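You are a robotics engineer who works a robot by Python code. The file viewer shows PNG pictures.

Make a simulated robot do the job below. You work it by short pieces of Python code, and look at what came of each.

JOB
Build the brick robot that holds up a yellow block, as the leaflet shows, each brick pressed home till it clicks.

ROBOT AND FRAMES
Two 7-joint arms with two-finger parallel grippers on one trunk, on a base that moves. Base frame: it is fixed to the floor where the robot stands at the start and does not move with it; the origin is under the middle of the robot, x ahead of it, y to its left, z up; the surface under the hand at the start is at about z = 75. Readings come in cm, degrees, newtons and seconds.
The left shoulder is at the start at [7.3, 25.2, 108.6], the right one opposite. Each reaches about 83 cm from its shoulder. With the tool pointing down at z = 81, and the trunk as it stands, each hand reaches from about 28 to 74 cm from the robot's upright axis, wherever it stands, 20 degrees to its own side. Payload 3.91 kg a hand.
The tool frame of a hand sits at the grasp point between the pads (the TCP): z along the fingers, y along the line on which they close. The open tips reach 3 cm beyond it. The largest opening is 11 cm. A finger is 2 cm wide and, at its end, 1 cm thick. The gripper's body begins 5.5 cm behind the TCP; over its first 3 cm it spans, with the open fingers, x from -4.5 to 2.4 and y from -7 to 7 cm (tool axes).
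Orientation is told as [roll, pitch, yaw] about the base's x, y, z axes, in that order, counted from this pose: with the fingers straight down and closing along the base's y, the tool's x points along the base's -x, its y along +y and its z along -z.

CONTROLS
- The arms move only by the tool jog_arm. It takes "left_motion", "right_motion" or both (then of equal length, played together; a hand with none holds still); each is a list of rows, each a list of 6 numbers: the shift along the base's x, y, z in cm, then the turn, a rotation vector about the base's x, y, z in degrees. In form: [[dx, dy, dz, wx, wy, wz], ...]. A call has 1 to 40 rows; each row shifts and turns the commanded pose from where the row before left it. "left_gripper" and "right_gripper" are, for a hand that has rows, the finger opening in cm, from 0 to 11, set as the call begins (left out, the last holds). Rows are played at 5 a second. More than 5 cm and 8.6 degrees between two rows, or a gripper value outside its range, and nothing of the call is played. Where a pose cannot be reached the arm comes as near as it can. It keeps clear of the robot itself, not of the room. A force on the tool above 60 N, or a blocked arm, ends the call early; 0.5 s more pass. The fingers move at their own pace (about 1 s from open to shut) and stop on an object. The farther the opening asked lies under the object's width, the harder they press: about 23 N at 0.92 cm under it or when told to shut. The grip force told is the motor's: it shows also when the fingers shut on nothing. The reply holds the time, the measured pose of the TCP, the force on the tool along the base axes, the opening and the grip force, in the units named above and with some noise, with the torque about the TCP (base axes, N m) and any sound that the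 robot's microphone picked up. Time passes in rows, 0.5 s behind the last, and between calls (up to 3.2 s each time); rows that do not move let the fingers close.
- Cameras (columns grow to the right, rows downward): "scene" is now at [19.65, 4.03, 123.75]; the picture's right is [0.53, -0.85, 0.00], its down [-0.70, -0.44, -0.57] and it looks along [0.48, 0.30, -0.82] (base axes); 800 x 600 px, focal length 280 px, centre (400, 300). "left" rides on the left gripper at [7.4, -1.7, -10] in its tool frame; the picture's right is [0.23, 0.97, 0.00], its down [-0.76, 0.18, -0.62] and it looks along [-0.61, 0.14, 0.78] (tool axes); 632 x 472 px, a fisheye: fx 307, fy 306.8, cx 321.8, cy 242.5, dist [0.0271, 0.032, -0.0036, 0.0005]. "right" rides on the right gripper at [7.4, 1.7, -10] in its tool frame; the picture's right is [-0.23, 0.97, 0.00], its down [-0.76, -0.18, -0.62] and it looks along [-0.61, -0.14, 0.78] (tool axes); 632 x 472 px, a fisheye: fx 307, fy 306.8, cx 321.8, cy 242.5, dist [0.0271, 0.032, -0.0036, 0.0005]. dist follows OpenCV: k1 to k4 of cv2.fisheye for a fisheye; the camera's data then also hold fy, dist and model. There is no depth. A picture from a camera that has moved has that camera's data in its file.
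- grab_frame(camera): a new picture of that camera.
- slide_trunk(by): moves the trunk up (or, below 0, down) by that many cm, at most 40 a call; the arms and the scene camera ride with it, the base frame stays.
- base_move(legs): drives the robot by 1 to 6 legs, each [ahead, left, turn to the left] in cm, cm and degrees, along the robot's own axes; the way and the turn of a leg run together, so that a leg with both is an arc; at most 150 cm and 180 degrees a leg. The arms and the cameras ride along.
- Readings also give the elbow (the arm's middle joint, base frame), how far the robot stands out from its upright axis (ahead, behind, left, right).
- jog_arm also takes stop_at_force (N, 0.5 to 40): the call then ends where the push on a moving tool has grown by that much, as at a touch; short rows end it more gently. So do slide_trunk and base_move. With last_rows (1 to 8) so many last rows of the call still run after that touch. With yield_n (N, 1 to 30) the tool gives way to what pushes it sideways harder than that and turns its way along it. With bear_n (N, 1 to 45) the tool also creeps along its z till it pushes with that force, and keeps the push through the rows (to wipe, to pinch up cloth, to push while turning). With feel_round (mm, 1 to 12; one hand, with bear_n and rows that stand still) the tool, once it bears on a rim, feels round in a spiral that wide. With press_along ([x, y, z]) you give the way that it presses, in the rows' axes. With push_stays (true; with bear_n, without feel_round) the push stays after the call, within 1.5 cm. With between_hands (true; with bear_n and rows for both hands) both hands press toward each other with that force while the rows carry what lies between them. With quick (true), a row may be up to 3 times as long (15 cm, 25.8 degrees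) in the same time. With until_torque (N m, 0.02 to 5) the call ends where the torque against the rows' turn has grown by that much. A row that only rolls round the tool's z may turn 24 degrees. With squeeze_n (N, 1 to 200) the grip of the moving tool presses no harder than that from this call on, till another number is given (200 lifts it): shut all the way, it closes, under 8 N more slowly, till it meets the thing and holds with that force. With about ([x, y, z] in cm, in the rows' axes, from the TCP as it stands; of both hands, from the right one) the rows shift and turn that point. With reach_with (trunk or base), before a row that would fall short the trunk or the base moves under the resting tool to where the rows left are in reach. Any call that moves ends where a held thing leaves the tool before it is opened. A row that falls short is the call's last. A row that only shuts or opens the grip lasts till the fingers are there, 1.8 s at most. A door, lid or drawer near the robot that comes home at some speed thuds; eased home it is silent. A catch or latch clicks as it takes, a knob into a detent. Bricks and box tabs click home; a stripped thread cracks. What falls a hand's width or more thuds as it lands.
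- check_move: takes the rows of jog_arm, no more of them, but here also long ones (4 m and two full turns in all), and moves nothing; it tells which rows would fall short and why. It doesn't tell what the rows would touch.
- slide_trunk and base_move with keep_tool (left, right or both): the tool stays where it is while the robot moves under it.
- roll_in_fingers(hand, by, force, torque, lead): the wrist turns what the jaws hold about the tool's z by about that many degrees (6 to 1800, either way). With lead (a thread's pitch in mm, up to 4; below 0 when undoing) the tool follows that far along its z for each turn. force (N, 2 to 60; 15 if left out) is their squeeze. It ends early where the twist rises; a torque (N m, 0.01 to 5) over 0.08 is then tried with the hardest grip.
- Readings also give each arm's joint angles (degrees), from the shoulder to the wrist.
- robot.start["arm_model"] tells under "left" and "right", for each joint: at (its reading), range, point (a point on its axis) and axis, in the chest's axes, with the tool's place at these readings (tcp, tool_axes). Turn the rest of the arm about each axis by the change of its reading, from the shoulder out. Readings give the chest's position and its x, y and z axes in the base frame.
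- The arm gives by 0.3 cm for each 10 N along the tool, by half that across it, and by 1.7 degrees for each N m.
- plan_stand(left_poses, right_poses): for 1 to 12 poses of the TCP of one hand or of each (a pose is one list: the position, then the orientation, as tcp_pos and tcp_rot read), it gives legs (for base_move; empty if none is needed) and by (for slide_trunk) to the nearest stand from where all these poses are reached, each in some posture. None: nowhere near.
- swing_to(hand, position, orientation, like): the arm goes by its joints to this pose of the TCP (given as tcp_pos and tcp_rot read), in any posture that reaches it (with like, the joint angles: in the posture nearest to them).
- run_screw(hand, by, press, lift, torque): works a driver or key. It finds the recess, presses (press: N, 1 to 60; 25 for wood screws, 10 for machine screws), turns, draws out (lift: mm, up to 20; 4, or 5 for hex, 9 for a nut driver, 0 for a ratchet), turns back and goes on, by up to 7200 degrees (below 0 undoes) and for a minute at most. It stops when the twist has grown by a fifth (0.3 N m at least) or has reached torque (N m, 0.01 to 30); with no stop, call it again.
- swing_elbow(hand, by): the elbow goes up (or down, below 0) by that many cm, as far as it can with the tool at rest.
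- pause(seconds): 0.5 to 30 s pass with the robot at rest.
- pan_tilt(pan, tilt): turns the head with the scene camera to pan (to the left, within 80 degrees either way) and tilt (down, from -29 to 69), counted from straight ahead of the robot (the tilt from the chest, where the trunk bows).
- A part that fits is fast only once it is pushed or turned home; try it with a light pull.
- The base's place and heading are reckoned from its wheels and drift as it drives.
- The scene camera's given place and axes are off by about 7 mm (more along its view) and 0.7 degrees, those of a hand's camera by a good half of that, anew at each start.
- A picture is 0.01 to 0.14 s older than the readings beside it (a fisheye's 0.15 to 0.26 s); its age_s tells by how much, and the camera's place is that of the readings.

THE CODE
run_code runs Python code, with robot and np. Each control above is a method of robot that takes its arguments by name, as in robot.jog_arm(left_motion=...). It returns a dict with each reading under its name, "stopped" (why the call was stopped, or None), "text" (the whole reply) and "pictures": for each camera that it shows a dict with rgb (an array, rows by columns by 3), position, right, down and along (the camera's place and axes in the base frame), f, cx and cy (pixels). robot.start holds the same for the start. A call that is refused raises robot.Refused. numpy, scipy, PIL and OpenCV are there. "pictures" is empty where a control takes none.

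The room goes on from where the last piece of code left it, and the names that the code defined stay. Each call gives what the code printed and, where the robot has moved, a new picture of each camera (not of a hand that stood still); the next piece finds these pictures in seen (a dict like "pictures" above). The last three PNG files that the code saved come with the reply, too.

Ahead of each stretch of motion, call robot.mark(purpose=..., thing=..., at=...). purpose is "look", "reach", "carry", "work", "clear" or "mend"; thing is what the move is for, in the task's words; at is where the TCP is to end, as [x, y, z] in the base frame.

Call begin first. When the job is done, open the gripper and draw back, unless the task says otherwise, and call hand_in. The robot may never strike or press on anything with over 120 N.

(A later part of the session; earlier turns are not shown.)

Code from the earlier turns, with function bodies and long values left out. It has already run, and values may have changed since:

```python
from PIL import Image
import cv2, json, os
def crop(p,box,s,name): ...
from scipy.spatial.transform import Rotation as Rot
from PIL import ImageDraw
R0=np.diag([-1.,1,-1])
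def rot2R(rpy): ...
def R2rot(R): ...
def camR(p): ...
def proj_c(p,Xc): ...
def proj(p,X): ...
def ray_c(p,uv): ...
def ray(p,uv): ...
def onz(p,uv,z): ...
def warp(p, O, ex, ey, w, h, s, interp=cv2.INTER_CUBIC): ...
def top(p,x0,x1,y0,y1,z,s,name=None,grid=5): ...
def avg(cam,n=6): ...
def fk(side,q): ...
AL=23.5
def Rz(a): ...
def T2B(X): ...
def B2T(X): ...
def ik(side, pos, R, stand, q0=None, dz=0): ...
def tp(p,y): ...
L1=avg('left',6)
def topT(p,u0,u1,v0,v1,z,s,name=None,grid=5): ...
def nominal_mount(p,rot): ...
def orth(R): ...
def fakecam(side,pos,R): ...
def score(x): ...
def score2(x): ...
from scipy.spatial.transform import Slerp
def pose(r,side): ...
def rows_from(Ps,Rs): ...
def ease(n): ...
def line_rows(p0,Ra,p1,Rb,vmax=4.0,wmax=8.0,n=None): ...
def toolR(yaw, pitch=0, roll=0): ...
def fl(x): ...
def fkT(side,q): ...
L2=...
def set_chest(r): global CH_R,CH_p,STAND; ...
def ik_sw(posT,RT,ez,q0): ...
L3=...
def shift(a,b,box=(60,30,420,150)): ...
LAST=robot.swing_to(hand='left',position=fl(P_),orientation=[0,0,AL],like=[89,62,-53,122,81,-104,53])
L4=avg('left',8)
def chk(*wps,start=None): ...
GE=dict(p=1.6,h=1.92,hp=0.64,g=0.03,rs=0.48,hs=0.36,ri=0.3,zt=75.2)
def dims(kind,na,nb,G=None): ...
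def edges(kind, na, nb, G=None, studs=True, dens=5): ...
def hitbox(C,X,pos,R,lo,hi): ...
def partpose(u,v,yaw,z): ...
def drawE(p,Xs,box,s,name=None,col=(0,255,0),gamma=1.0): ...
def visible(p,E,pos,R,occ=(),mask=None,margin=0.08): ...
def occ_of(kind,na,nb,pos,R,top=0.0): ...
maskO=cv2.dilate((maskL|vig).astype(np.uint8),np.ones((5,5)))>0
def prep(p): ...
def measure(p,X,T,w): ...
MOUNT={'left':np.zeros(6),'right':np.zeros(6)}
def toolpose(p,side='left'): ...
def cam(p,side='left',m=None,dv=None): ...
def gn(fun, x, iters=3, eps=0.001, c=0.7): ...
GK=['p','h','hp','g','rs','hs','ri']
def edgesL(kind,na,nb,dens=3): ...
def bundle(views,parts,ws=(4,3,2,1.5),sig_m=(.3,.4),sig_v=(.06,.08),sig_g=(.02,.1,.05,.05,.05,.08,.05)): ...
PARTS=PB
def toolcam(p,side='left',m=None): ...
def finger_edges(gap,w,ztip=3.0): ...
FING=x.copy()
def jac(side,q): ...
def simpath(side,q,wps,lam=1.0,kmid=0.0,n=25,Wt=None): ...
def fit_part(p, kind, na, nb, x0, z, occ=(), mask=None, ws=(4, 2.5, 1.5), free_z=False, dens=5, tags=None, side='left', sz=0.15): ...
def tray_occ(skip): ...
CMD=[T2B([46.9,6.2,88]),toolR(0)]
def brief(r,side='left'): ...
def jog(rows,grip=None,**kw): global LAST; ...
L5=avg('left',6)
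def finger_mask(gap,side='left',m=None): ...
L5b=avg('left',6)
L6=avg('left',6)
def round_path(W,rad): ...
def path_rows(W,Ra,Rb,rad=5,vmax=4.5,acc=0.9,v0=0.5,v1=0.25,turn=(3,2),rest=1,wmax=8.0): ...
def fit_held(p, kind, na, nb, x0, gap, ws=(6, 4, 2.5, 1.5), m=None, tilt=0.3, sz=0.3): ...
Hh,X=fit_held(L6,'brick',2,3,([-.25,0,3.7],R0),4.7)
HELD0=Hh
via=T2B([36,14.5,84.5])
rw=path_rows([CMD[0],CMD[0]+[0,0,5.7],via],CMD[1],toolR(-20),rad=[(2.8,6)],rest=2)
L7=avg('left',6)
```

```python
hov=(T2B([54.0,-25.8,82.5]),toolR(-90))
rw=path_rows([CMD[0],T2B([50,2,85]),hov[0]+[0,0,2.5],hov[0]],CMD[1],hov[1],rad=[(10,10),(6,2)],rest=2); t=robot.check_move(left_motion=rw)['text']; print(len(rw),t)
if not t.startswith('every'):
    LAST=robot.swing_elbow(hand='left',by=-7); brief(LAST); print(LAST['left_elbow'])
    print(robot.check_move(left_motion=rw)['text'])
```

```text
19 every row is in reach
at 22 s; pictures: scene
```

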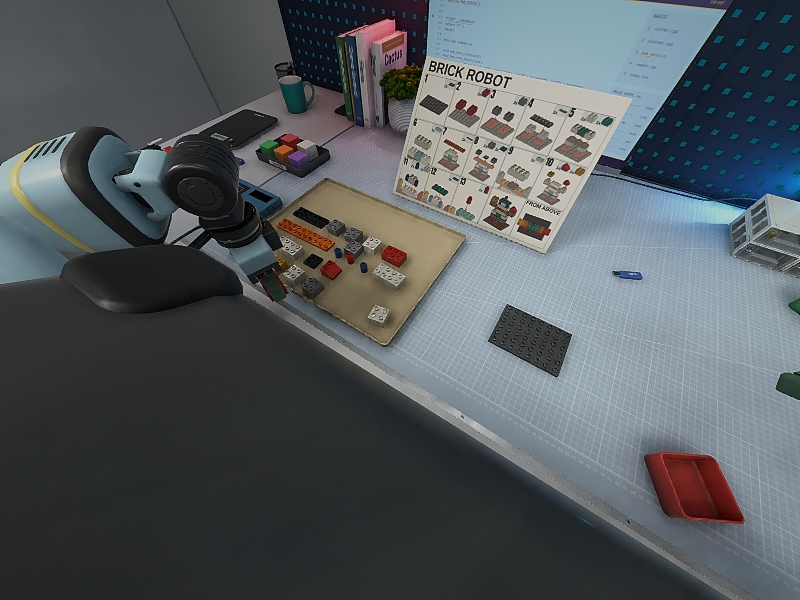

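```python
LAST=robot.swing_elbow(hand='left',by=-7); brief(LAST); print(LAST['left_elbow'])
t=robot.check_move(left_motion=rw)['text']; print(t)
if t.startswith('every') and LAST['left_joint angles'][1]<80:
    jog(rw); L8=avg('left',6); R8=avg('right',4); print(LAST['left_elbow'])
```

```text
t 23.3 T[36.08 14.46 84.45] yaw -19.9 err [ 0.08 -0.04 -0.05] [0.22 0.03 0.1 ] F[-0.2 -0.2  0. ] Tq[-0.02  0.01  0.03] gap 4.67 grip 22.7 q[  21   68   12  136   75 -106   19] chest 108.8  
[-2.07, 32.37, 95.61]
every row is in reach
t 27.2 T[ 53.94 -25.83  82.47] yaw -89.9 err [-0.06 -0.03 -0.03] [-0.1  0.2  0.1] F[ 0.8 -0.2  0.2] Tq[-0.03  0.01  0.  ] gap 4.67 grip 22.9 q[100   9 -76  86  69 -99 -18] chest 109.7  {'left_mean force': [0.21, 0.47, -0.06], 'right_mean force': [0.08, -0.15, 0.06]}
[37.61, 19.18, 97.75]
at 27 s; pictures: scene, left
```

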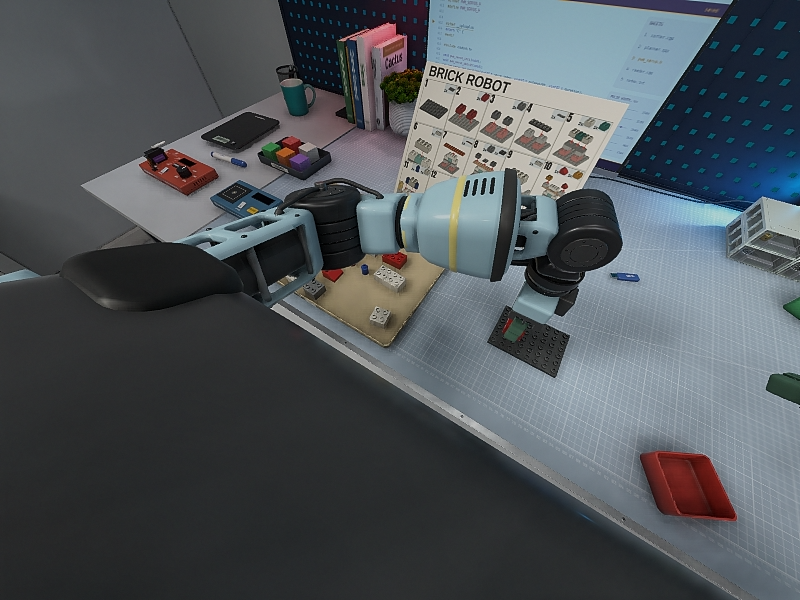

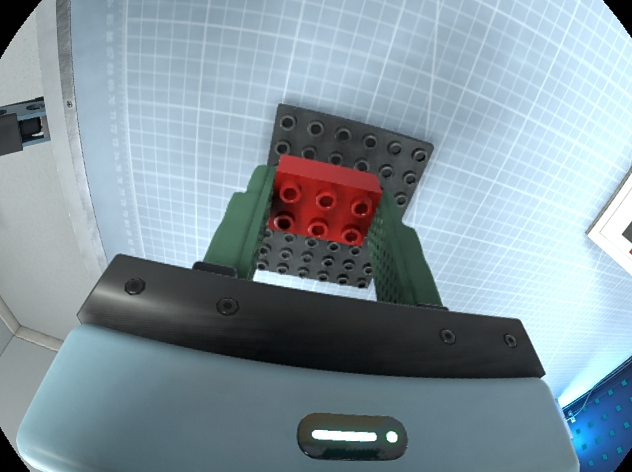

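```python
GE.update(h=1.9,hp=.62)
Hh,XH=fit_held(L8,'brick',2,3,HELD0,4.7)
q=cam(L8)
def held_world(q,H): return q['tp']+q['tR']@H[0], q['tR']@H[1]
hw=held_world(q,Hh); oc=[occ_of('brick',2,3,*hw,top=.4)]; oc=[(o[0],o[1],o[2]-.1,o[3]+.1) for o in oc]
for ws in ((10,6,4,2.5,1.5),):
    x,rms,X=fit_part(q,'plate',6,8,[54.5,-29.1,0],74.95,oc,finger_mask(4.7),ws=ws,free_z=True,sz=1); print(x,rms)
for tg in ([0,1,2],[3,4]): print(tg,fit_part(q,'plate',6,8,x[:3],x[3],oc,finger_mask(4.7),ws=(2.5,1.5),free_z=True,sz=1,tags=tg)[:2])
print('held at',B2T(hw[0]),Rot.from_matrix(Rz(-AL)@hw[1]).as_euler('xyz',degrees=True))
drawE(q,[X,q['tp']+XH@q['tR'].T],(235,90,455,300),5.5,'a.png',gamma=.7)
BASE=x.copy()
crop(R8,(350,0,580,200),5,'b.png')
```

```text
held [-0.15  0.01  3.6   0.03  0.11  0.14] rms 0.40
[ 54.652 -29.217  -0.485  75.028] 0.5130171026532245
[0, 1, 2] (array([ 54.673, -29.215,  -0.416,  75.03 ]), np.float64(0.3223034044734613))
[3, 4] (array([ 54.599, -29.251,  -0.382,  75.024]), np.float64(0.9348972292078351))
held at [ 53.776 -25.944  78.913] [ -0.185   0.328 -89.963]
at 27 s; pictures: a.png, b.png
```

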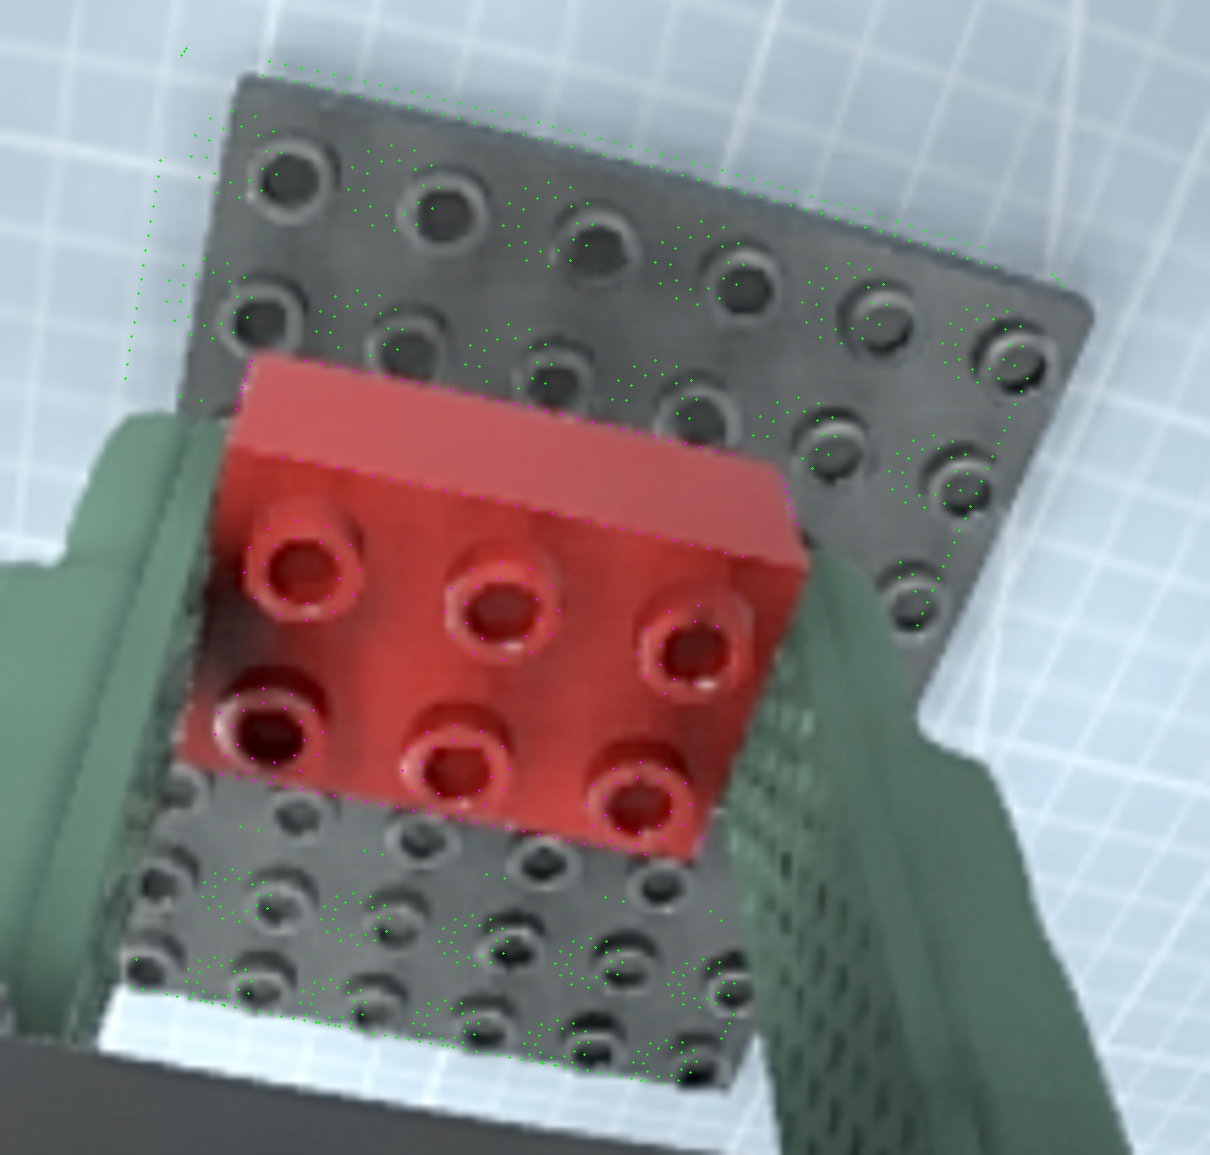

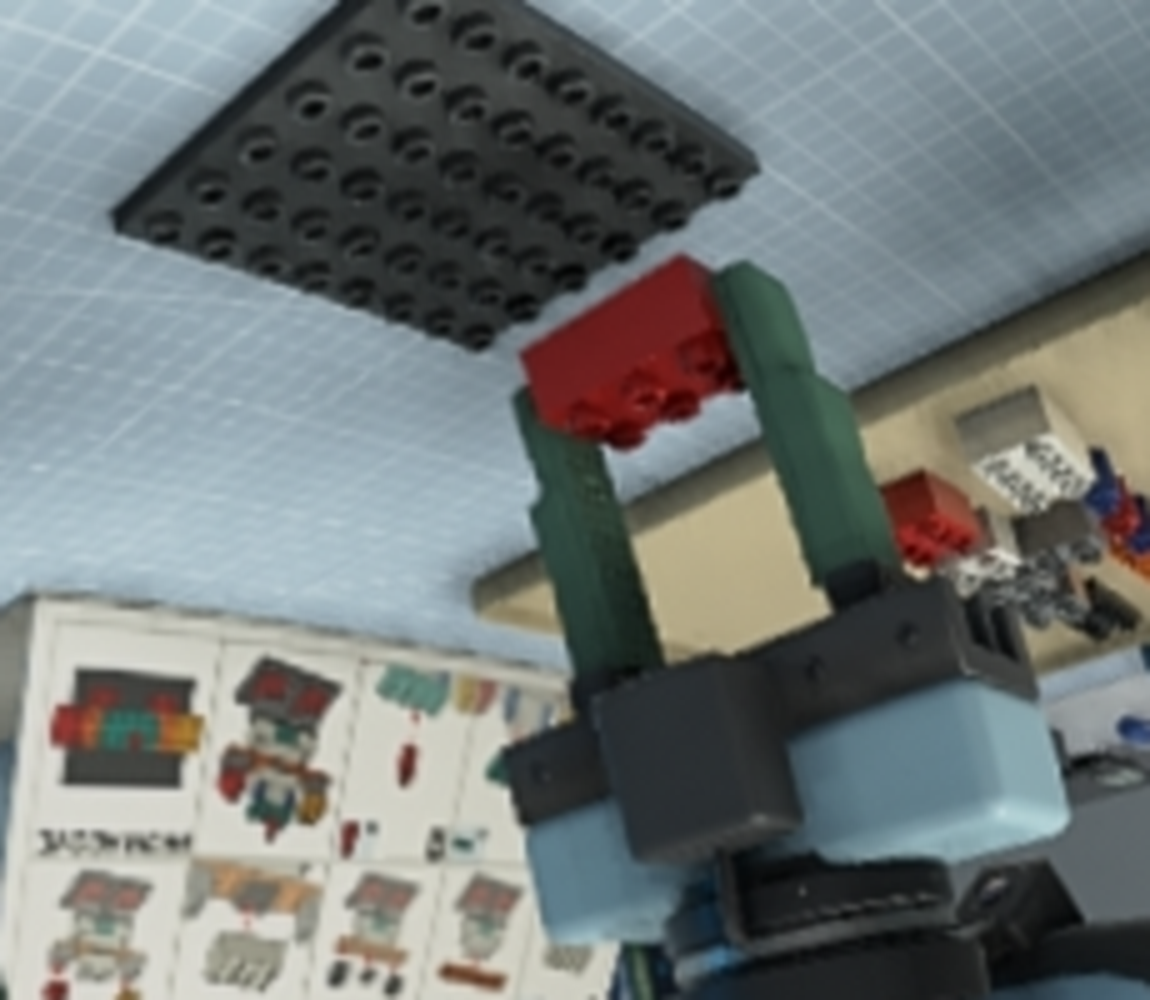

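```python
c=B2T(onz(q,[[278.7,103.7],[433.6,146.8]],75.62)); print(c)
d=c[1]-c[0]; yaw=np.degrees(np.arctan2(d[1],d[0])); c0=c.mean(0)+Rz(yaw)@[0,-6.38,0]
x,rms,X=fit_part(q,'plate',6,8,[c0[0],c0[1],yaw],75.0,oc,finger_mask(4.7),ws=(4,2.5,1.5),free_z=True,sz=1); print(x,rms)
for tg in ([0,1,2],[3,4]): print(tg,fit_part(q,'plate',6,8,x[:3],x[3],oc,finger_mask(4.7),ws=(2.5,1.5),free_z=True,sz=1,tags=tg)[:2])
drawE(q,[X,q['tp']+XH@q['tR'].T],(235,90,455,300),5.5,'a.png',gamma=.7); BASE=x.copy()
def held_mask(H,kind,na,nb,gap):
    qq=toolcam(L4); A,B,Ht=dims(kind,na,nb); P3=np.array([[a,b,z] for a in np.linspace(-A,A,5) for b in np.linspace(-B,B,9) for z in (0,Ht+.2)])@H[1].T+H[0]
    im=Image.new('L',(632,472),0); ImageDraw.Draw(im).polygon([tuple(v) for v in cv2.convexHull(proj(qq,P3).astype(np.float32))[:,0].tolist()],fill=255)
    return finger_mask(gap)|(cv2.dilate(np.array(im),np.ones((7,7)))>0)
hm=held_mask(Hh,'brick',2,3,4.7)
for nm,p,mk in (('L4',L4,maskO),('L7',L7,hm)):
    print(nm,fit_part(cam(p),'plate',6,8,BASE[:3],75.0,(),mk,ws=(6,4,2.5,1.5))[:2])
```

```text
[[ 50.595 -22.885  75.62 ]
 [ 59.936 -23.06   75.62 ]]
[ 55.24  -29.443  -0.417  74.816] 0.4601810217508369
[0, 1, 2] (array([ 55.241, -29.44 ,  -0.446,  74.807]), np.float64(0.19915426443374692))
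[3, 4] (array([ 55.233, -29.443,  -0.398,  74.857]), np.float64(0.6600444512602189))
L4 (array([ 55.188, -29.076,  -0.647,  75.   ]), np.float64(0.4929124140631147))
L7 (array([ 55.26 , -28.877,  -0.174,  75.   ]), np.float64(0.5737467096630083))
at 27 s; pictures: a.png
```

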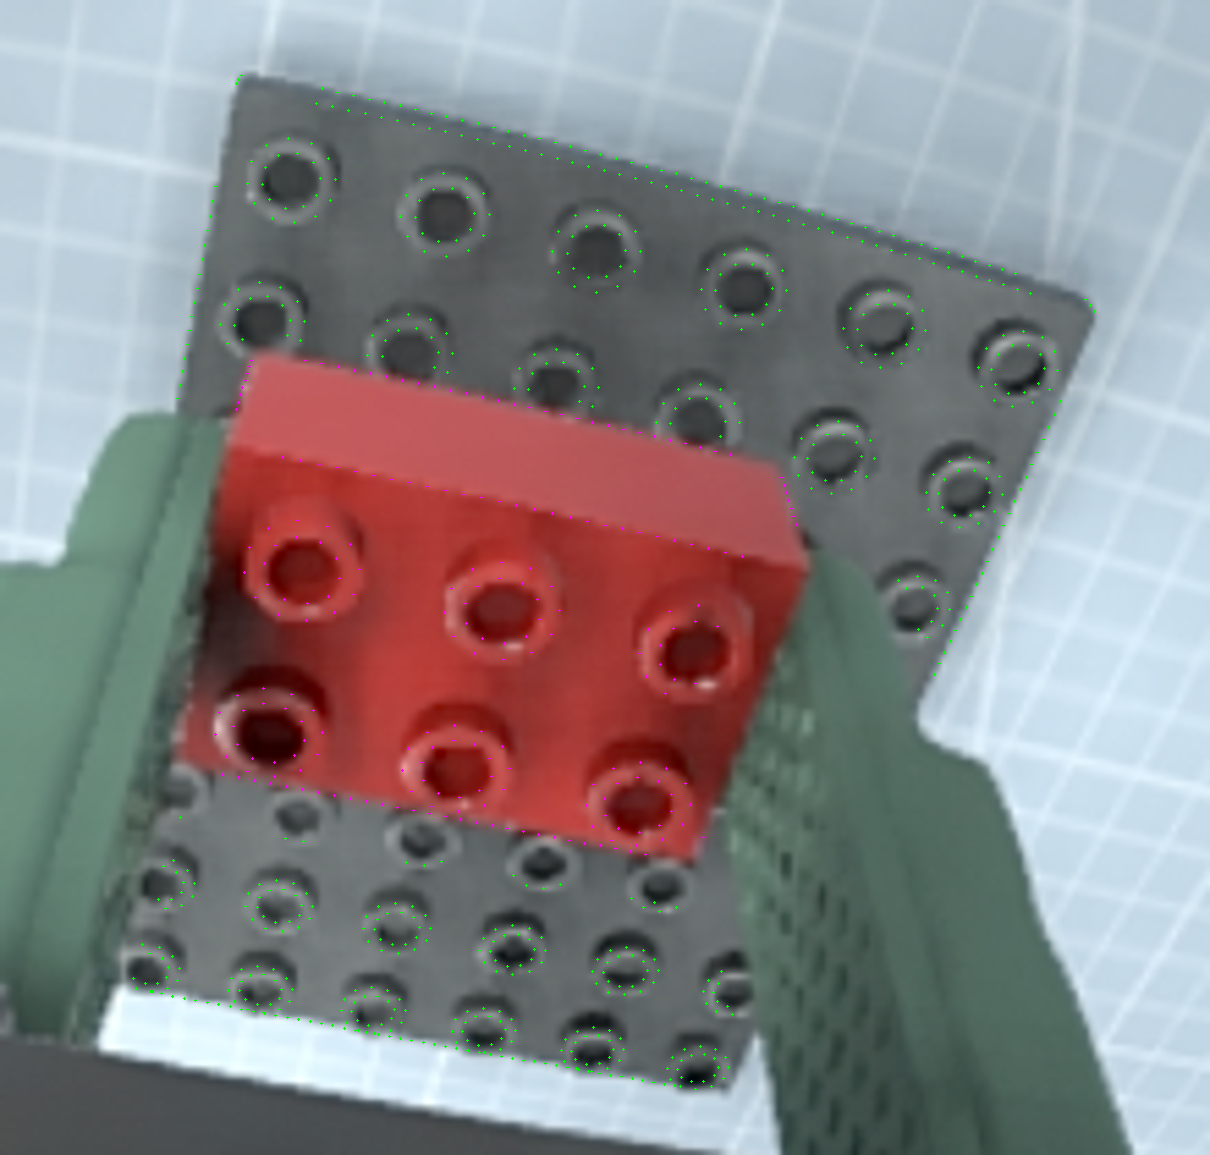

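```python
def bundle2(views,parts,fing,ws=(4,2.5,1.5),sig_g=(.001,.05,.05,.05,.05,.05,.05),zb0=74.85):
    names=list(parts); nv=len(views); o=16+6*nv
    x=np.r_[MOUNT['left'],np.zeros(7),GE['zt'],zb0,FING[3],np.zeros(6*nv),np.ravel([parts[k][3:6] for k in names])]; x0=x.copy()
    sv=np.concatenate([[v[3][0]]*3+[v[3][1]]*3 for v in views])
    PP=lambda x:{k:partpose(*x[o+3*i:o+3*i+3],x[13] if k!='base' else x[14]) for i,k in enumerate(names)}
    for w in ws:
        obs=[]; ppa=PP(x)
        for vi,(p,mask,only,_) in enumerate(views):
            q=cam(p,m=x[:6],dv=x[16+6*vi:22+6*vi]); pp={k:v for k,v in ppa.items() if only is None or k in only}
            oc={k:occ_of(*parts[k][:3],*pp[k],top=.1) for k in pp}
            for k in pp:
                E,D=edgesL(*parts[k][:3]); E=E.copy(); E0=E[:,:3].copy(); E[:,:3]+=np.tensordot(x[6:13],D,1)
                ok,X,inner=visible(q,E,*pp[k],[oc[j] for j in pp if j!=k],mask)
                if w>2.6: ok&=E[:,12]<3
                if parts[k][0] in('slope','round'): ok&=E[:,12]<3
                ok&=E[:,12]!=4
                if ok.sum()<5: continue
                m,n,wt=measure(q,X[ok],E[ok,3:6]@pp[k][1].T,w); wt*=np.where(E[ok,12]>=3,.6,1)
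                obs.append((vi,k,E0[ok],D[:,ok],m,n,wt))
        fo=[]
        for p,gap in fing:
            E=finger_edges(gap,x[15]); fo.append((p,gap)+measure(toolcam(p,m=x[:6]),E[:,:3],E[:,3:6],min(w,2.5)))
        FE={gap:(finger_edges(gap,1.0)[:,:3]) for p,gap in fing}
        def fun(x):
            qs_=[cam(v[0],m=x[:6],dv=x[16+6*vi:22+6*vi]) for vi,v in enumerate(views)]; res=[]; pp=PP(x)
            for vi,k,E0,D,m,n,wt in obs:
                X=(E0+np.tensordot(x[6:13],D,1))@pp[k][1].T+pp[k][0]; res.append(wt*np.sum((proj(qs_[vi],X)-m)*n,1))
            for p,gap,m,n,wt in fo: res.append(wt*np.sum((proj(toolcam(p,m=x[:6]),FE[gap]*[x[15],1,1])-m)*n,1))
            pr=np.r_[x[:3]/.3,x[3:6]/.4,x[6:13]/np.array(sig_g),(x[13]-75.2)/.5,(x[14]-75)/.5,x[16:o]/sv,(x[o:]-x0[o:])/np.tile([1,1,5],len(names))]
            return np.concatenate(res),pr*2.0
        x,sd=gn(fun,x,2); print(w,'rms',np.sqrt(np.mean(np.minimum(fun(x)[0]**2,1))).round(3),len(fun(x)[0]))
    print('mount',x[:6],sd[:6]*2); print({k:float(round(GE[k]+x[6+i],3)) for i,k in enumerate(GK)},'zt,zb,w',x[13:16],sd[13:16]*2); print(x[16:o].reshape(-1,6))
    return x,{k:parts[k][:3]+list(x[o+3*i:o+3*i+3]) for i,k in enumerate(names)}
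PA=dict(PARTS); PA['base']=['plate',6,8,55.24,-29.3,-.43]
tray=[k for k in PARTS if k!='redB']
VIEWS=[(L1,maskO,list(PARTS),(.4,.5)),(L3,maskO,list(PARTS),(.4,.5)),(L4,maskO,None,(.06,.1)),(L6,hm,['w1','g1','w2','w4b','yel','slope','b1','org','teal'],(.04,.05)),(L7,hm,['yel','tealp','teal','w4b','org','base'],(.04,.05)),(L8,hm,['base'],(.04,.05))]
xb3,PB3=bundle2(VIEWS,PA,[(L1,10.99),(L4,10.99),(L2,10.99)],ws=(6,5,4,2.5,1.5))
for k,v in PB3.items(): print(k,np.round(v[3:],2),end='; ')
```

```text
6 rms 0.575 5477
5 rms 0.505 5420
4 rms 0.459 5443
2.5 rms 0.414 9687
1.5 rms 0.345 9670
mount [-0.075  0.057 -0.054  0.247 -0.33   0.03 ] [0.024 0.024 0.032 0.071 0.101 0.084]
{'p': 1.6, 'h': 1.87, 'hp': 0.585, 'g': 0.049, 'rs': 0.45, 'hs': 0.398, 'ri': 0.289} zt,zb,w [75.241 74.835  0.968] [0.061 0.065 0.014]
[[ 0.235  0.387  0.052  0.205 -0.061 -0.702]
 [ 0.054 -0.06   0.044  0.054 -0.062 -0.026]
 [ 0.078  0.069  0.001  0.047 -0.053 -0.086]
 [-0.065 -0.055 -0.002 -0.017  0.003  0.022]
 [ 0.006 -0.007  0.003  0.011  0.003 -0.01 ]
 [ 0.012  0.024 -0.002  0.004 -0.003  0.002]]
redB [47.49  5.92  2.96]; redA [58.26  2.84 -0.57]; g1 [42.12 12.36 -4.16]; g2 [58.62 19.7  -4.99]; g3 [58.64 14.43  1.19]; g4 [55.21 11.69 -1.04]; w1 [43.69 -3.14 10.22]; w2 [42.53 17.72 -3.55]; w3 [58.34  8.81  0.16]; teal [48.04 31.61 -1.4 ]; yel [42.44 23.12 -0.61]; w4a [52.74  0.5  -3.95]; w4b [47.63 24.51 -0.95]; blk6 [58.72 28.14 -1.21]; org [53.39 25.18  0.44]; blk2 [47.92 17.69  0.2 ]; tealp [42.62 30.34 -3.47]; slope [47.7  12.12  0.82]; b1 [51.99  6.55  0.01]; b2 [52.4 14.  -0. ]; rr [52.45 10.56 -0.  ]; base [ 55.25 -29.39  -0.63];
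at 27 s; pictures: none, as the robot has not moved
```

```python
MOUNT['left']=xb3[:6].copy(); GE.update(h=1.89,hp=.61,hs=.38,g=.05,ri=.29,rs=.46,zt=75.24); PARTS={k:v for k,v in PB3.items() if k!='base'}
ZB=74.81   # underside of base plate
def target(a,b,z,yaw=0,base=None):
    base=BASE if base is None else base
    return T2B(np.r_[base[:2],ZB+z]+Rz(base[2])@[a*1.6,b*1.6,0]),Rz(AL+base[2]+yaw)
def offset(q,H,tg,sym=90):
    hp,hR=held_world(q,H); dy=Rot.from_matrix(tg[1]@hR.T).as_euler('zyx',degrees=True)[0]; dy=(dy+sym/2)%sym-sym/2 if sym else 0.
    # TCP shift that brings the held part onto the target after turning dy about the TCP
    d=tg[0]-(q['tp']+Rz(dy)@(hp-q['tp'])); return d,dy
Hh,XH=fit_held(L8,'brick',2,3,(np.array([-.15,0,3.61]),R0),4.7,sz=.03); q=cam(L8); hm=held_mask(Hh,'brick',2,3,4.7)
BASE,rms,X=fit_part(q,'plate',6,8,BASE[:3],ZB,(),hm,ws=(3,2,1.5),tags=[0,1,2,3]); print(BASE,rms)
tg=target(-.5,2,.64); d,dy=offset(q,Hh,tg); print(B2T(d),dy)
seat=CMD[0]+d; Rs=Rz(dy)@CMD[1]
rw=path_rows([CMD[0],seat+[0,0,1.8],seat+[0,0,.65]],CMD[1],Rs,rad=[(.6,.6)],vmax=1.0,v0=.4,rest=2)
jog(rw); L9=avg('left',6); q=cam(L9)
Hh,XH=fit_held(L9,'brick',2,3,(np.array([-.15,0,3.61]),R0),4.7,sz=.03)
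B2,rms,X=fit_part(q,'plate',6,8,BASE[:3],ZB,(),hm,ws=(3,2,1.5),tags=[0,1,2,3]); print(B2,rms)
print(fit_part(q,'plate',6,8,BASE[:3],ZB,(),hm,ws=(3,2,1.5),tags=[0,1,2,3],free_z=True,sz=1)[:2])
d,dy=offset(q,Hh,target(-.5,2,.64,base=B2)); print(B2T(d),dy)
drawE(q,[X,q['tp']+XH@q['tR'].T],(215,100,465,310),5,'a.png',gamma=.7);
```

```text
held [-0.15  0.02  3.61  0.02  0.18  0.3 ] rms 0.30
[ 55.225 -29.422  -0.661  74.81 ] 0.34841670988057966
[ 0.677 -0.273 -3.456] -0.5421951201189472
t 28.5 T[ 54.65 -25.9   79.58] yaw -90.3 err [-0.02  0.17 -0.11] [-0.1   0.    0.24] F[-0.7 -0.9 -0.6] Tq[-0.01 -0.01 -0.01] gap 4.67 grip 23.6 q[ 98   8 -77  83  67 -96 -20] chest 109.7  {'left_mean force': [0.0, -0.06, -0.47], 'right_mean force': [0.14, 0.07, 0.0]}
held [-0.15  0.02  3.61 -0.02  0.12  0.3 ] rms 0.27
[ 55.196 -29.487  -0.783  74.81 ] 0.39869505240197206
(array([ 55.187, -29.468,  -0.803,  74.867]), np.float64(0.30944762316314833))
[-0.003 -0.076 -0.659] 0.03326595364376317
at 29 s; pictures: scene, left, a.png
```

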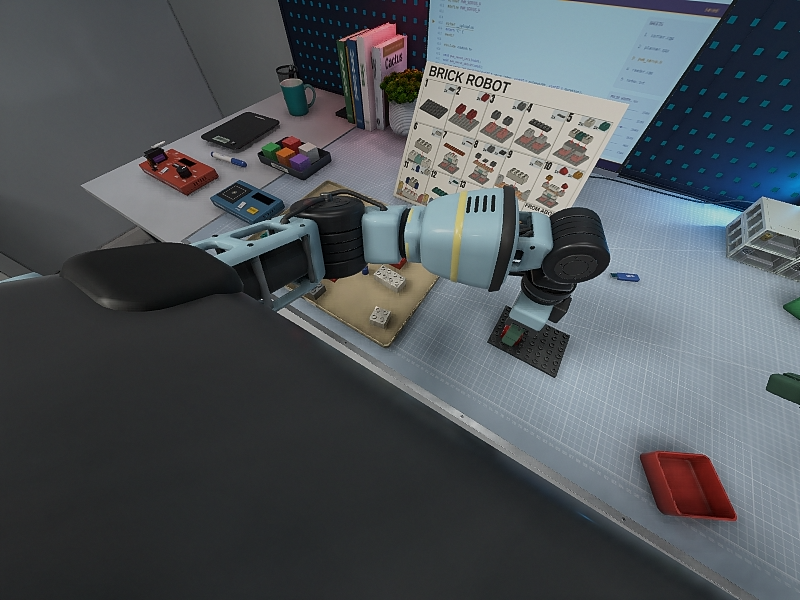

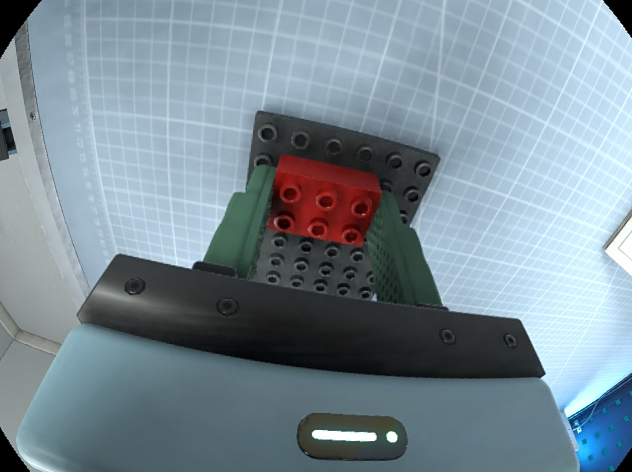

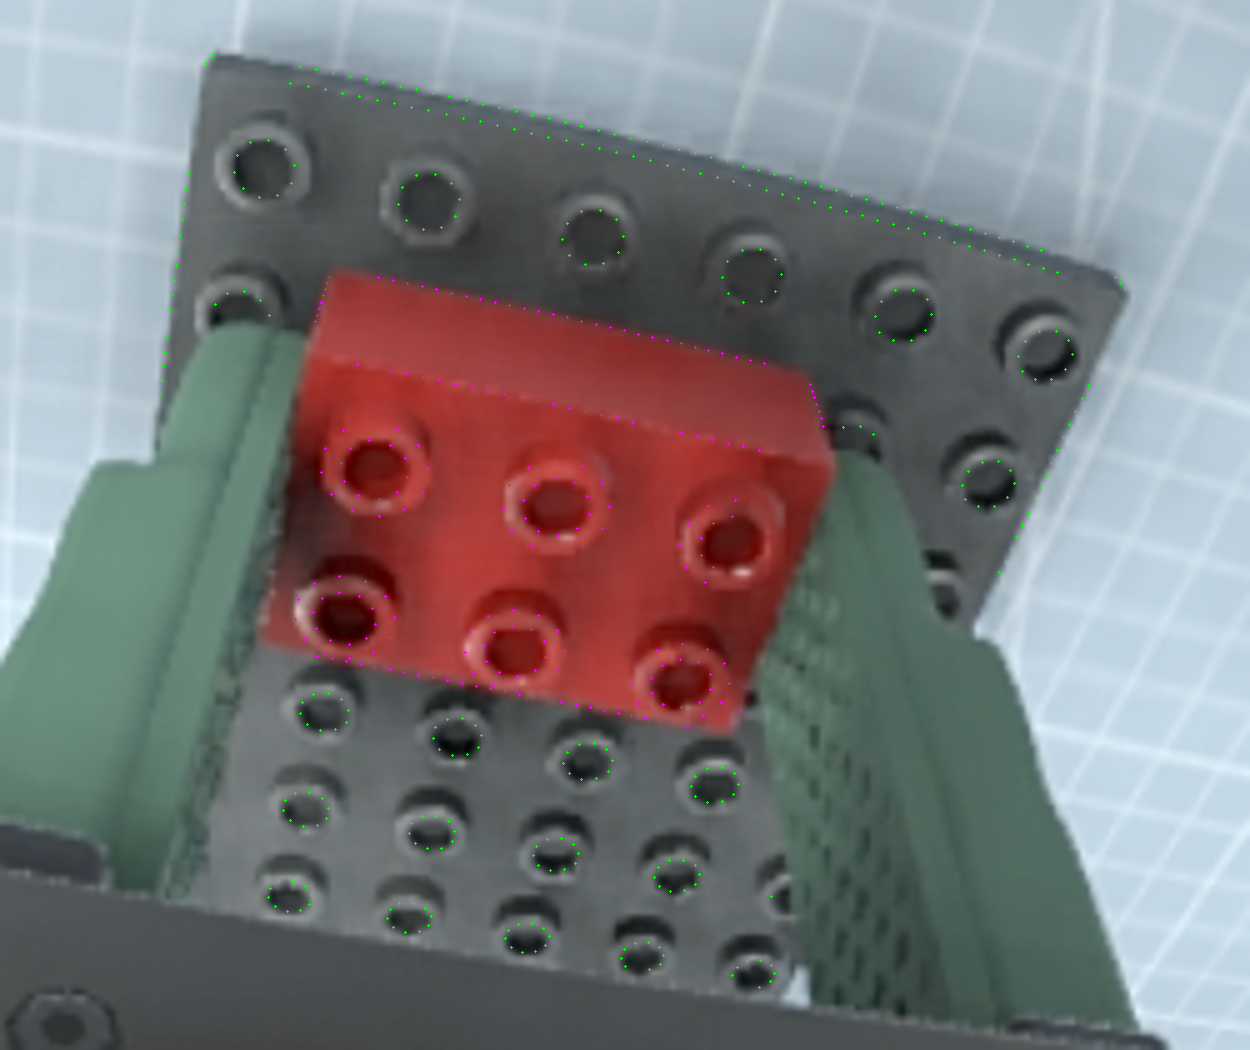

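```python
robot.mark(purpose='work',thing='red 2x3 brick (first foot), pressed home',at=fl(CMD[0]+[0,0,-.63]))
dd=T2B([0,-.06,0])
rw=[[float(dd[0]),float(dd[1]),-.13,0,0,0]]+[[0,0,-.125,0,0,0]]*4+[[0]*6]*2
jog(rw); print(LAST['text'])
L10=avg('left',4); q=cam(L10); print('cam tcp',B2T(q['tp']),'cmd',B2T(CMD[0]))
H2,XH=fit_held(L10,'brick',2,3,Hh,4.7,sz=.3)
B2,rms,X=fit_part(q,'plate',6,8,BASE[:3],ZB,(),hm,ws=(3,2,1.5),tags=[0,1,2,3],free_z=True,sz=1); print(B2,rms)
```

```text
t 30.0 T[ 54.59 -25.87  79.31] yaw -90.3 err [-0.09  0.26  0.25] [-0.1   0.    0.24] F[-0.7  1.2  6.9] Tq[ 0.03  0.04 -0.03] gap 4.67 grip 23.3 q[ 98   8 -77  82  67 -96 -20] chest 109.7  {'left_mean force': [-0.72, 0.71, 6.56], 'right_mean force': [-0.48, 0.1, -0.32]}
time: 30.0
left_tcp_pos: [60.38, -1.96, 79.31]
left_tcp_rot: [0.0, -0.1, -66.8]
left_ft_force: [-1.1, 0.8, 6.9]
left_mean force: [-0.72, 0.71, 6.56]
left_torque: [0.01, 0.05, -0.03]
left_finger_gap: 4.67
left_grip_force: 23.3
left_joint angles: [98.3, 8.2, -77.4, 82.5, 66.8, -95.5, -20.4]
left_elbow: [37.38, 18.41, 96.66]
right_tcp_pos: [66.76, -27.35, 95.71]
right_tcp_rot: [-0.3, -49.9, 60.3]
right_ft_force: [0.9, 0.5, -0.2]
right_mean force: [-0.48, 0.1, -0.32]
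right_torque: [-0.02, 0.01, -0.04]
right_finger_gap: 0.39
right_grip_force: 0.0
right_joint angles: [152.1, 82.5, -124.8, 136.8, -111.7, 37.9, -151.5]
right_elbow: [49.86, -69.23, 111.0]
left joints allow a turn about the tool's z of: [150.0, -210.0]
trunk travel left (down, up): [-35.0, 16.4]
robot x, y, heading: [13.19, -22.13, 24.0]
stands out: [56.8, 30.6, 33.8, 64.9]
chest position: [18.51, -19.76, 109.67]
chest axes: [[0.7852, 0.3513, -0.5099], [-0.4085, 0.9128, -0.0001], [0.4654, 0.2084, 0.8602]]
head pan, tilt: [32.0, 55.5]
cam tcp [ 54.497 -26.045  79.473] cmd [ 54.677 -26.133  79.064]
held [-0.15  0.02  3.61 -0.01  0.06  0.01] rms 0.27
[ 55.284 -29.43   -0.637  74.856] 0.2765761481435874
at 30 s; pictures: scene
```

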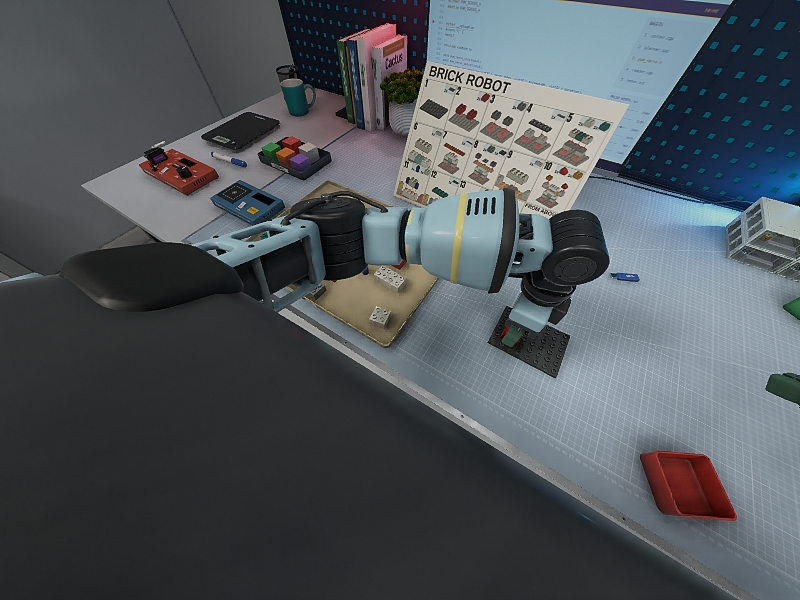

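```python
d,dy=offset(q,H2,(T2B(np.r_[B2[:2],B2[3]+.64]+Rz(B2[2])@[-.8,3.2,0]),Rz(AL+B2[2]))); print(B2T(d),dy)
drawE(q,[X,q['tp']+XH@q['tR'].T],(215,100,465,310),5,'a.png',gamma=.7)
R10=avg('right',4); im=Image.fromarray(R10['rgb']).rotate(180); crop(np.array(im),(632-520,472-110,632-370,472),8,'b.png')
print(shift(R8,R10,(365,0,440,70)))
```

```text
[ 0.009 -0.028 -0.364] 0.11234727029648184
[-0.635 -0.285]
at 30 s; pictures: a.png, b.png
```

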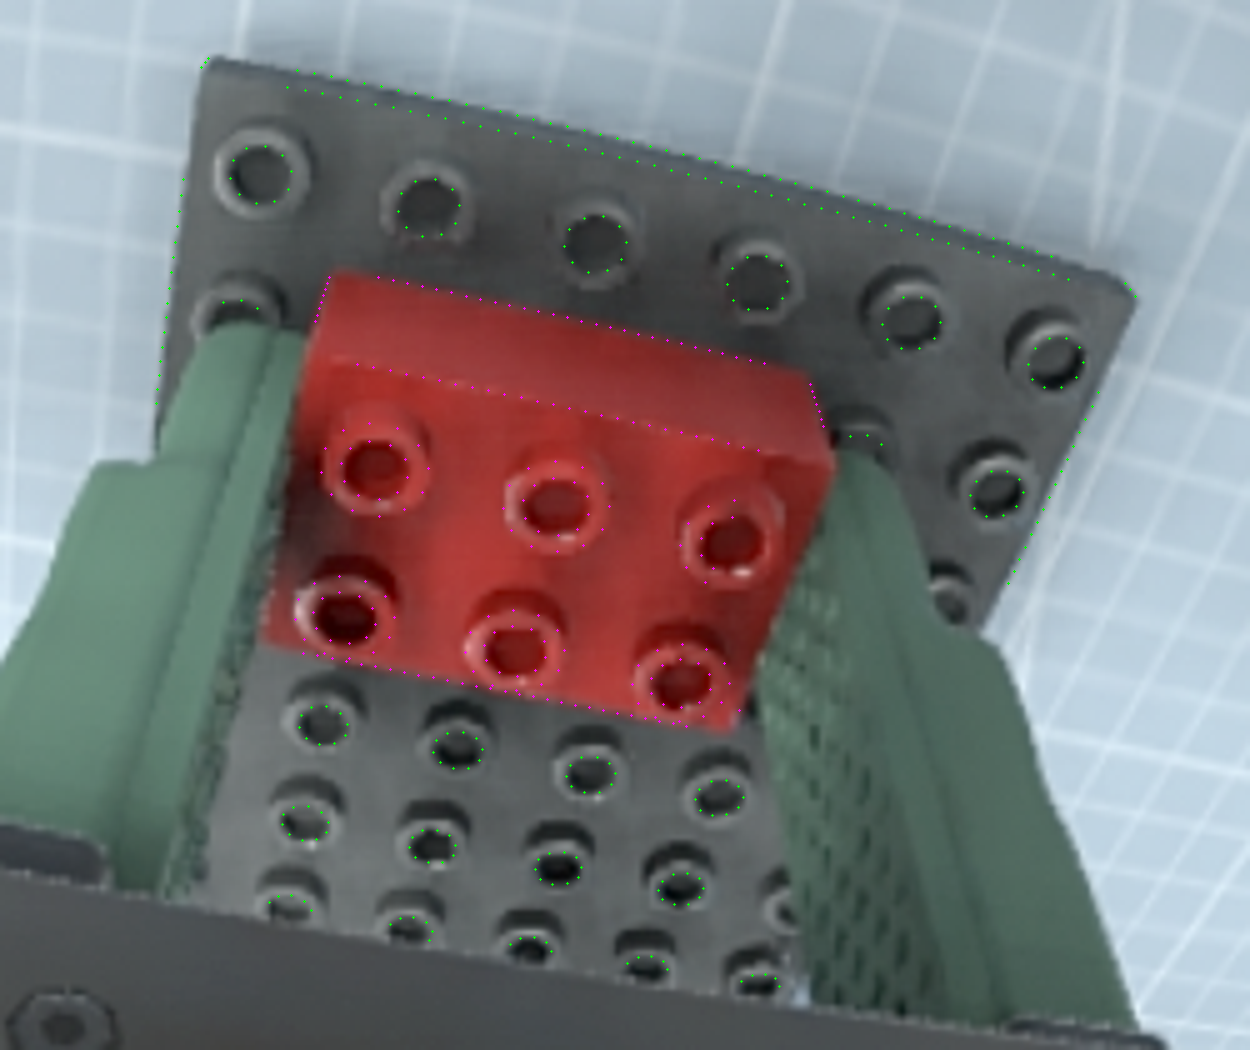

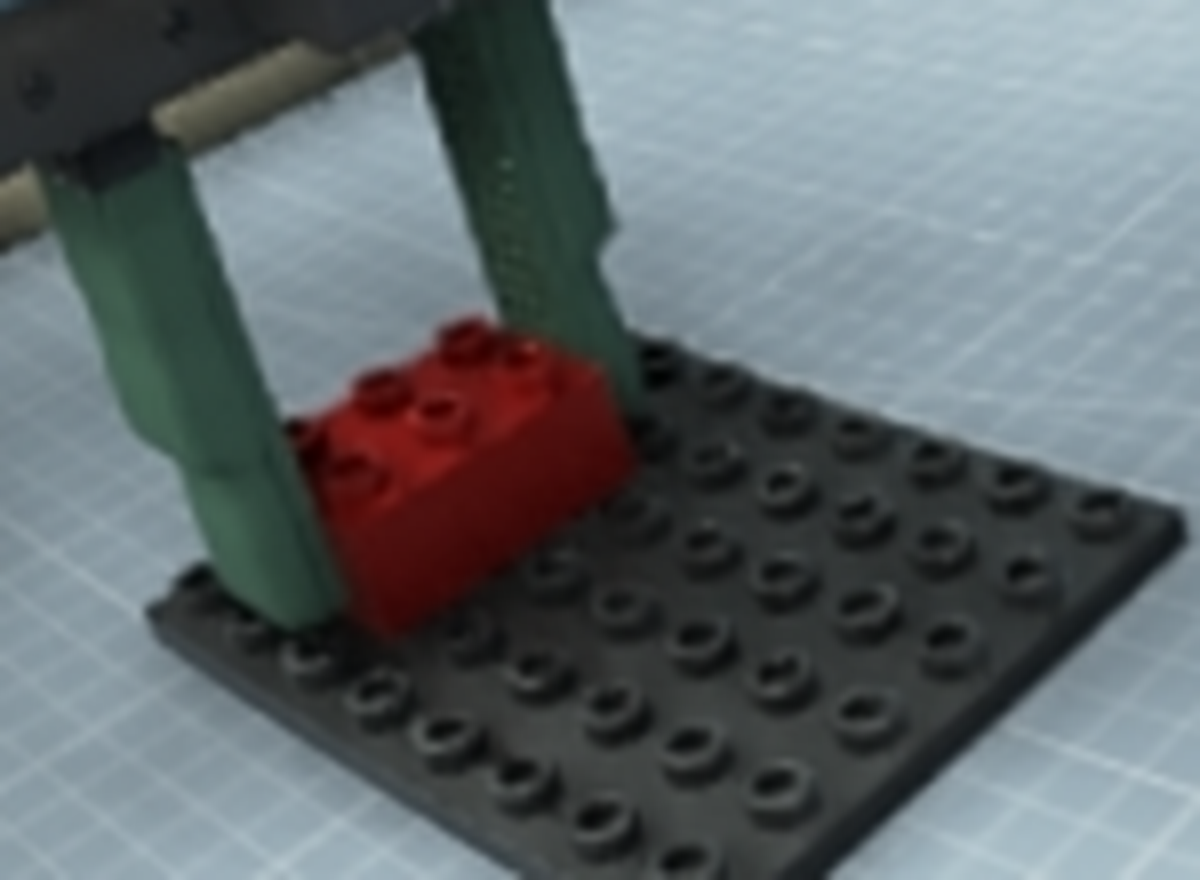

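```python
def sounds(r): return [l for l in r['text'].split('\n') if any(w in l.lower() for w in ('sound','click','heard','thud','crack'))]
for i in range(6):
    r=jog([[0,0,-.17,0,0,0]]+[[0]*6]*2)
    if sounds(r) or r['stopped'] or r['left_mean force'][2]>32: print(sounds(r)); break
L11=avg('left',4); q=cam(L11); print('cam tcp',B2T(q['tp']),'cmd',B2T(CMD[0]))
H2,XH=fit_held(L11,'brick',2,3,Hh,4.7,sz=.3)
B2,rms,X=fit_part(q,'plate',6,8,BASE[:3],ZB,(),hm,ws=(4,3,2,1.5),tags=[0,1,2,3],free_z=True,sz=1); print(B2,rms)
d,dy=offset(q,H2,(T2B(np.r_[B2[:2],B2[3]+.64]+Rz(B2[2])@[-.8,3.2,0]),Rz(AL+B2[2]))); print(B2T(d),dy)
```

```text
t 30.7 T[ 54.59 -25.87  79.29] yaw -90.3 err [-0.09  0.26  0.4 ] [-0.1  -0.1   0.24] F[-1.1  2.1 10.4] Tq[0.03 0.03 0.  ] gap 4.67 grip 23.7 q[ 98   8 -77  82  67 -96 -20] chest 109.7  {'left_mean force': [-1.57, 0.68, 10.39], 'right_mean force': [-0.07, -0.24, -0.2]}
t 31.4 T[ 54.59 -25.87  79.28] yaw -90.3 err [-0.09  0.26  0.56] [-0.1  -0.1   0.24] F[-1.1  1.4 12. ] Tq[ 0.03  0.03 -0.03] gap 4.67 grip 23.2 q[ 98   8 -77  82  67 -96 -20] chest 109.7  {'left_mean force': [-1.83, 1.61, 11.93], 'right_mean force': [0.46, 0.18, 0.09]}
t 32.1 T[ 54.46 -26.02  79.34] yaw -90.3 err [-0.21  0.12  0.79] [-0.1  -0.1   0.24] F[-1.7  2.7 16.7] Tq[0.09 0.06 0.01] gap 4.67 grip 23.1 q[ 98   8 -77  82  67 -95 -20] chest 109.7  {'left_mean force': [-2.42, 1.52, 15.35], 'right_mean force': [-0.07, -0.23, 0.02]}
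t 32.8 T[ 54.6  -26.14  79.15] yaw -90.3 err [-0.07 -0.01  0.77] [-0.1  -0.1   0.24] F[-1.3  2.5 14. ] Tq[0.07 0.06 0.  ] gap 4.67 grip 22.5 q[ 98   8 -78  82  66 -95 -20] chest 109.7  {'left_mean force': [-2.66, 1.61, 14.08], 'right_mean force': [-0.03, 0.29, -0.15]}
t 33.5 T[ 54.65 -26.12  79.03] yaw -90.3 err [-0.03  0.02  0.82] [-0.1  -0.1   0.24] F[-2.5  3.2 16.7] Tq[0.17 0.07 0.02] gap 4.67 grip 22.4 q[ 98   8 -78  82  66 -95 -21] chest 109.7  {'left_mean force': [-2.68, 1.83, 16.56], 'right_mean force': [0.39, 0.07, 0.05], 'heard': 'click'}
['heard: click']
cam tcp [ 54.395 -25.936  78.872] cmd [ 54.677 -26.133  78.214]
held [-0.15  0.02  3.61 -0.01 -0.02 -0.02] rms 0.28
[ 55.187 -29.317  -0.636  74.578] 0.2663309370338196
[ 0.011 -0.021 -0.044] 0.059292789737696694
at 34 s; pictures: scene, left
```

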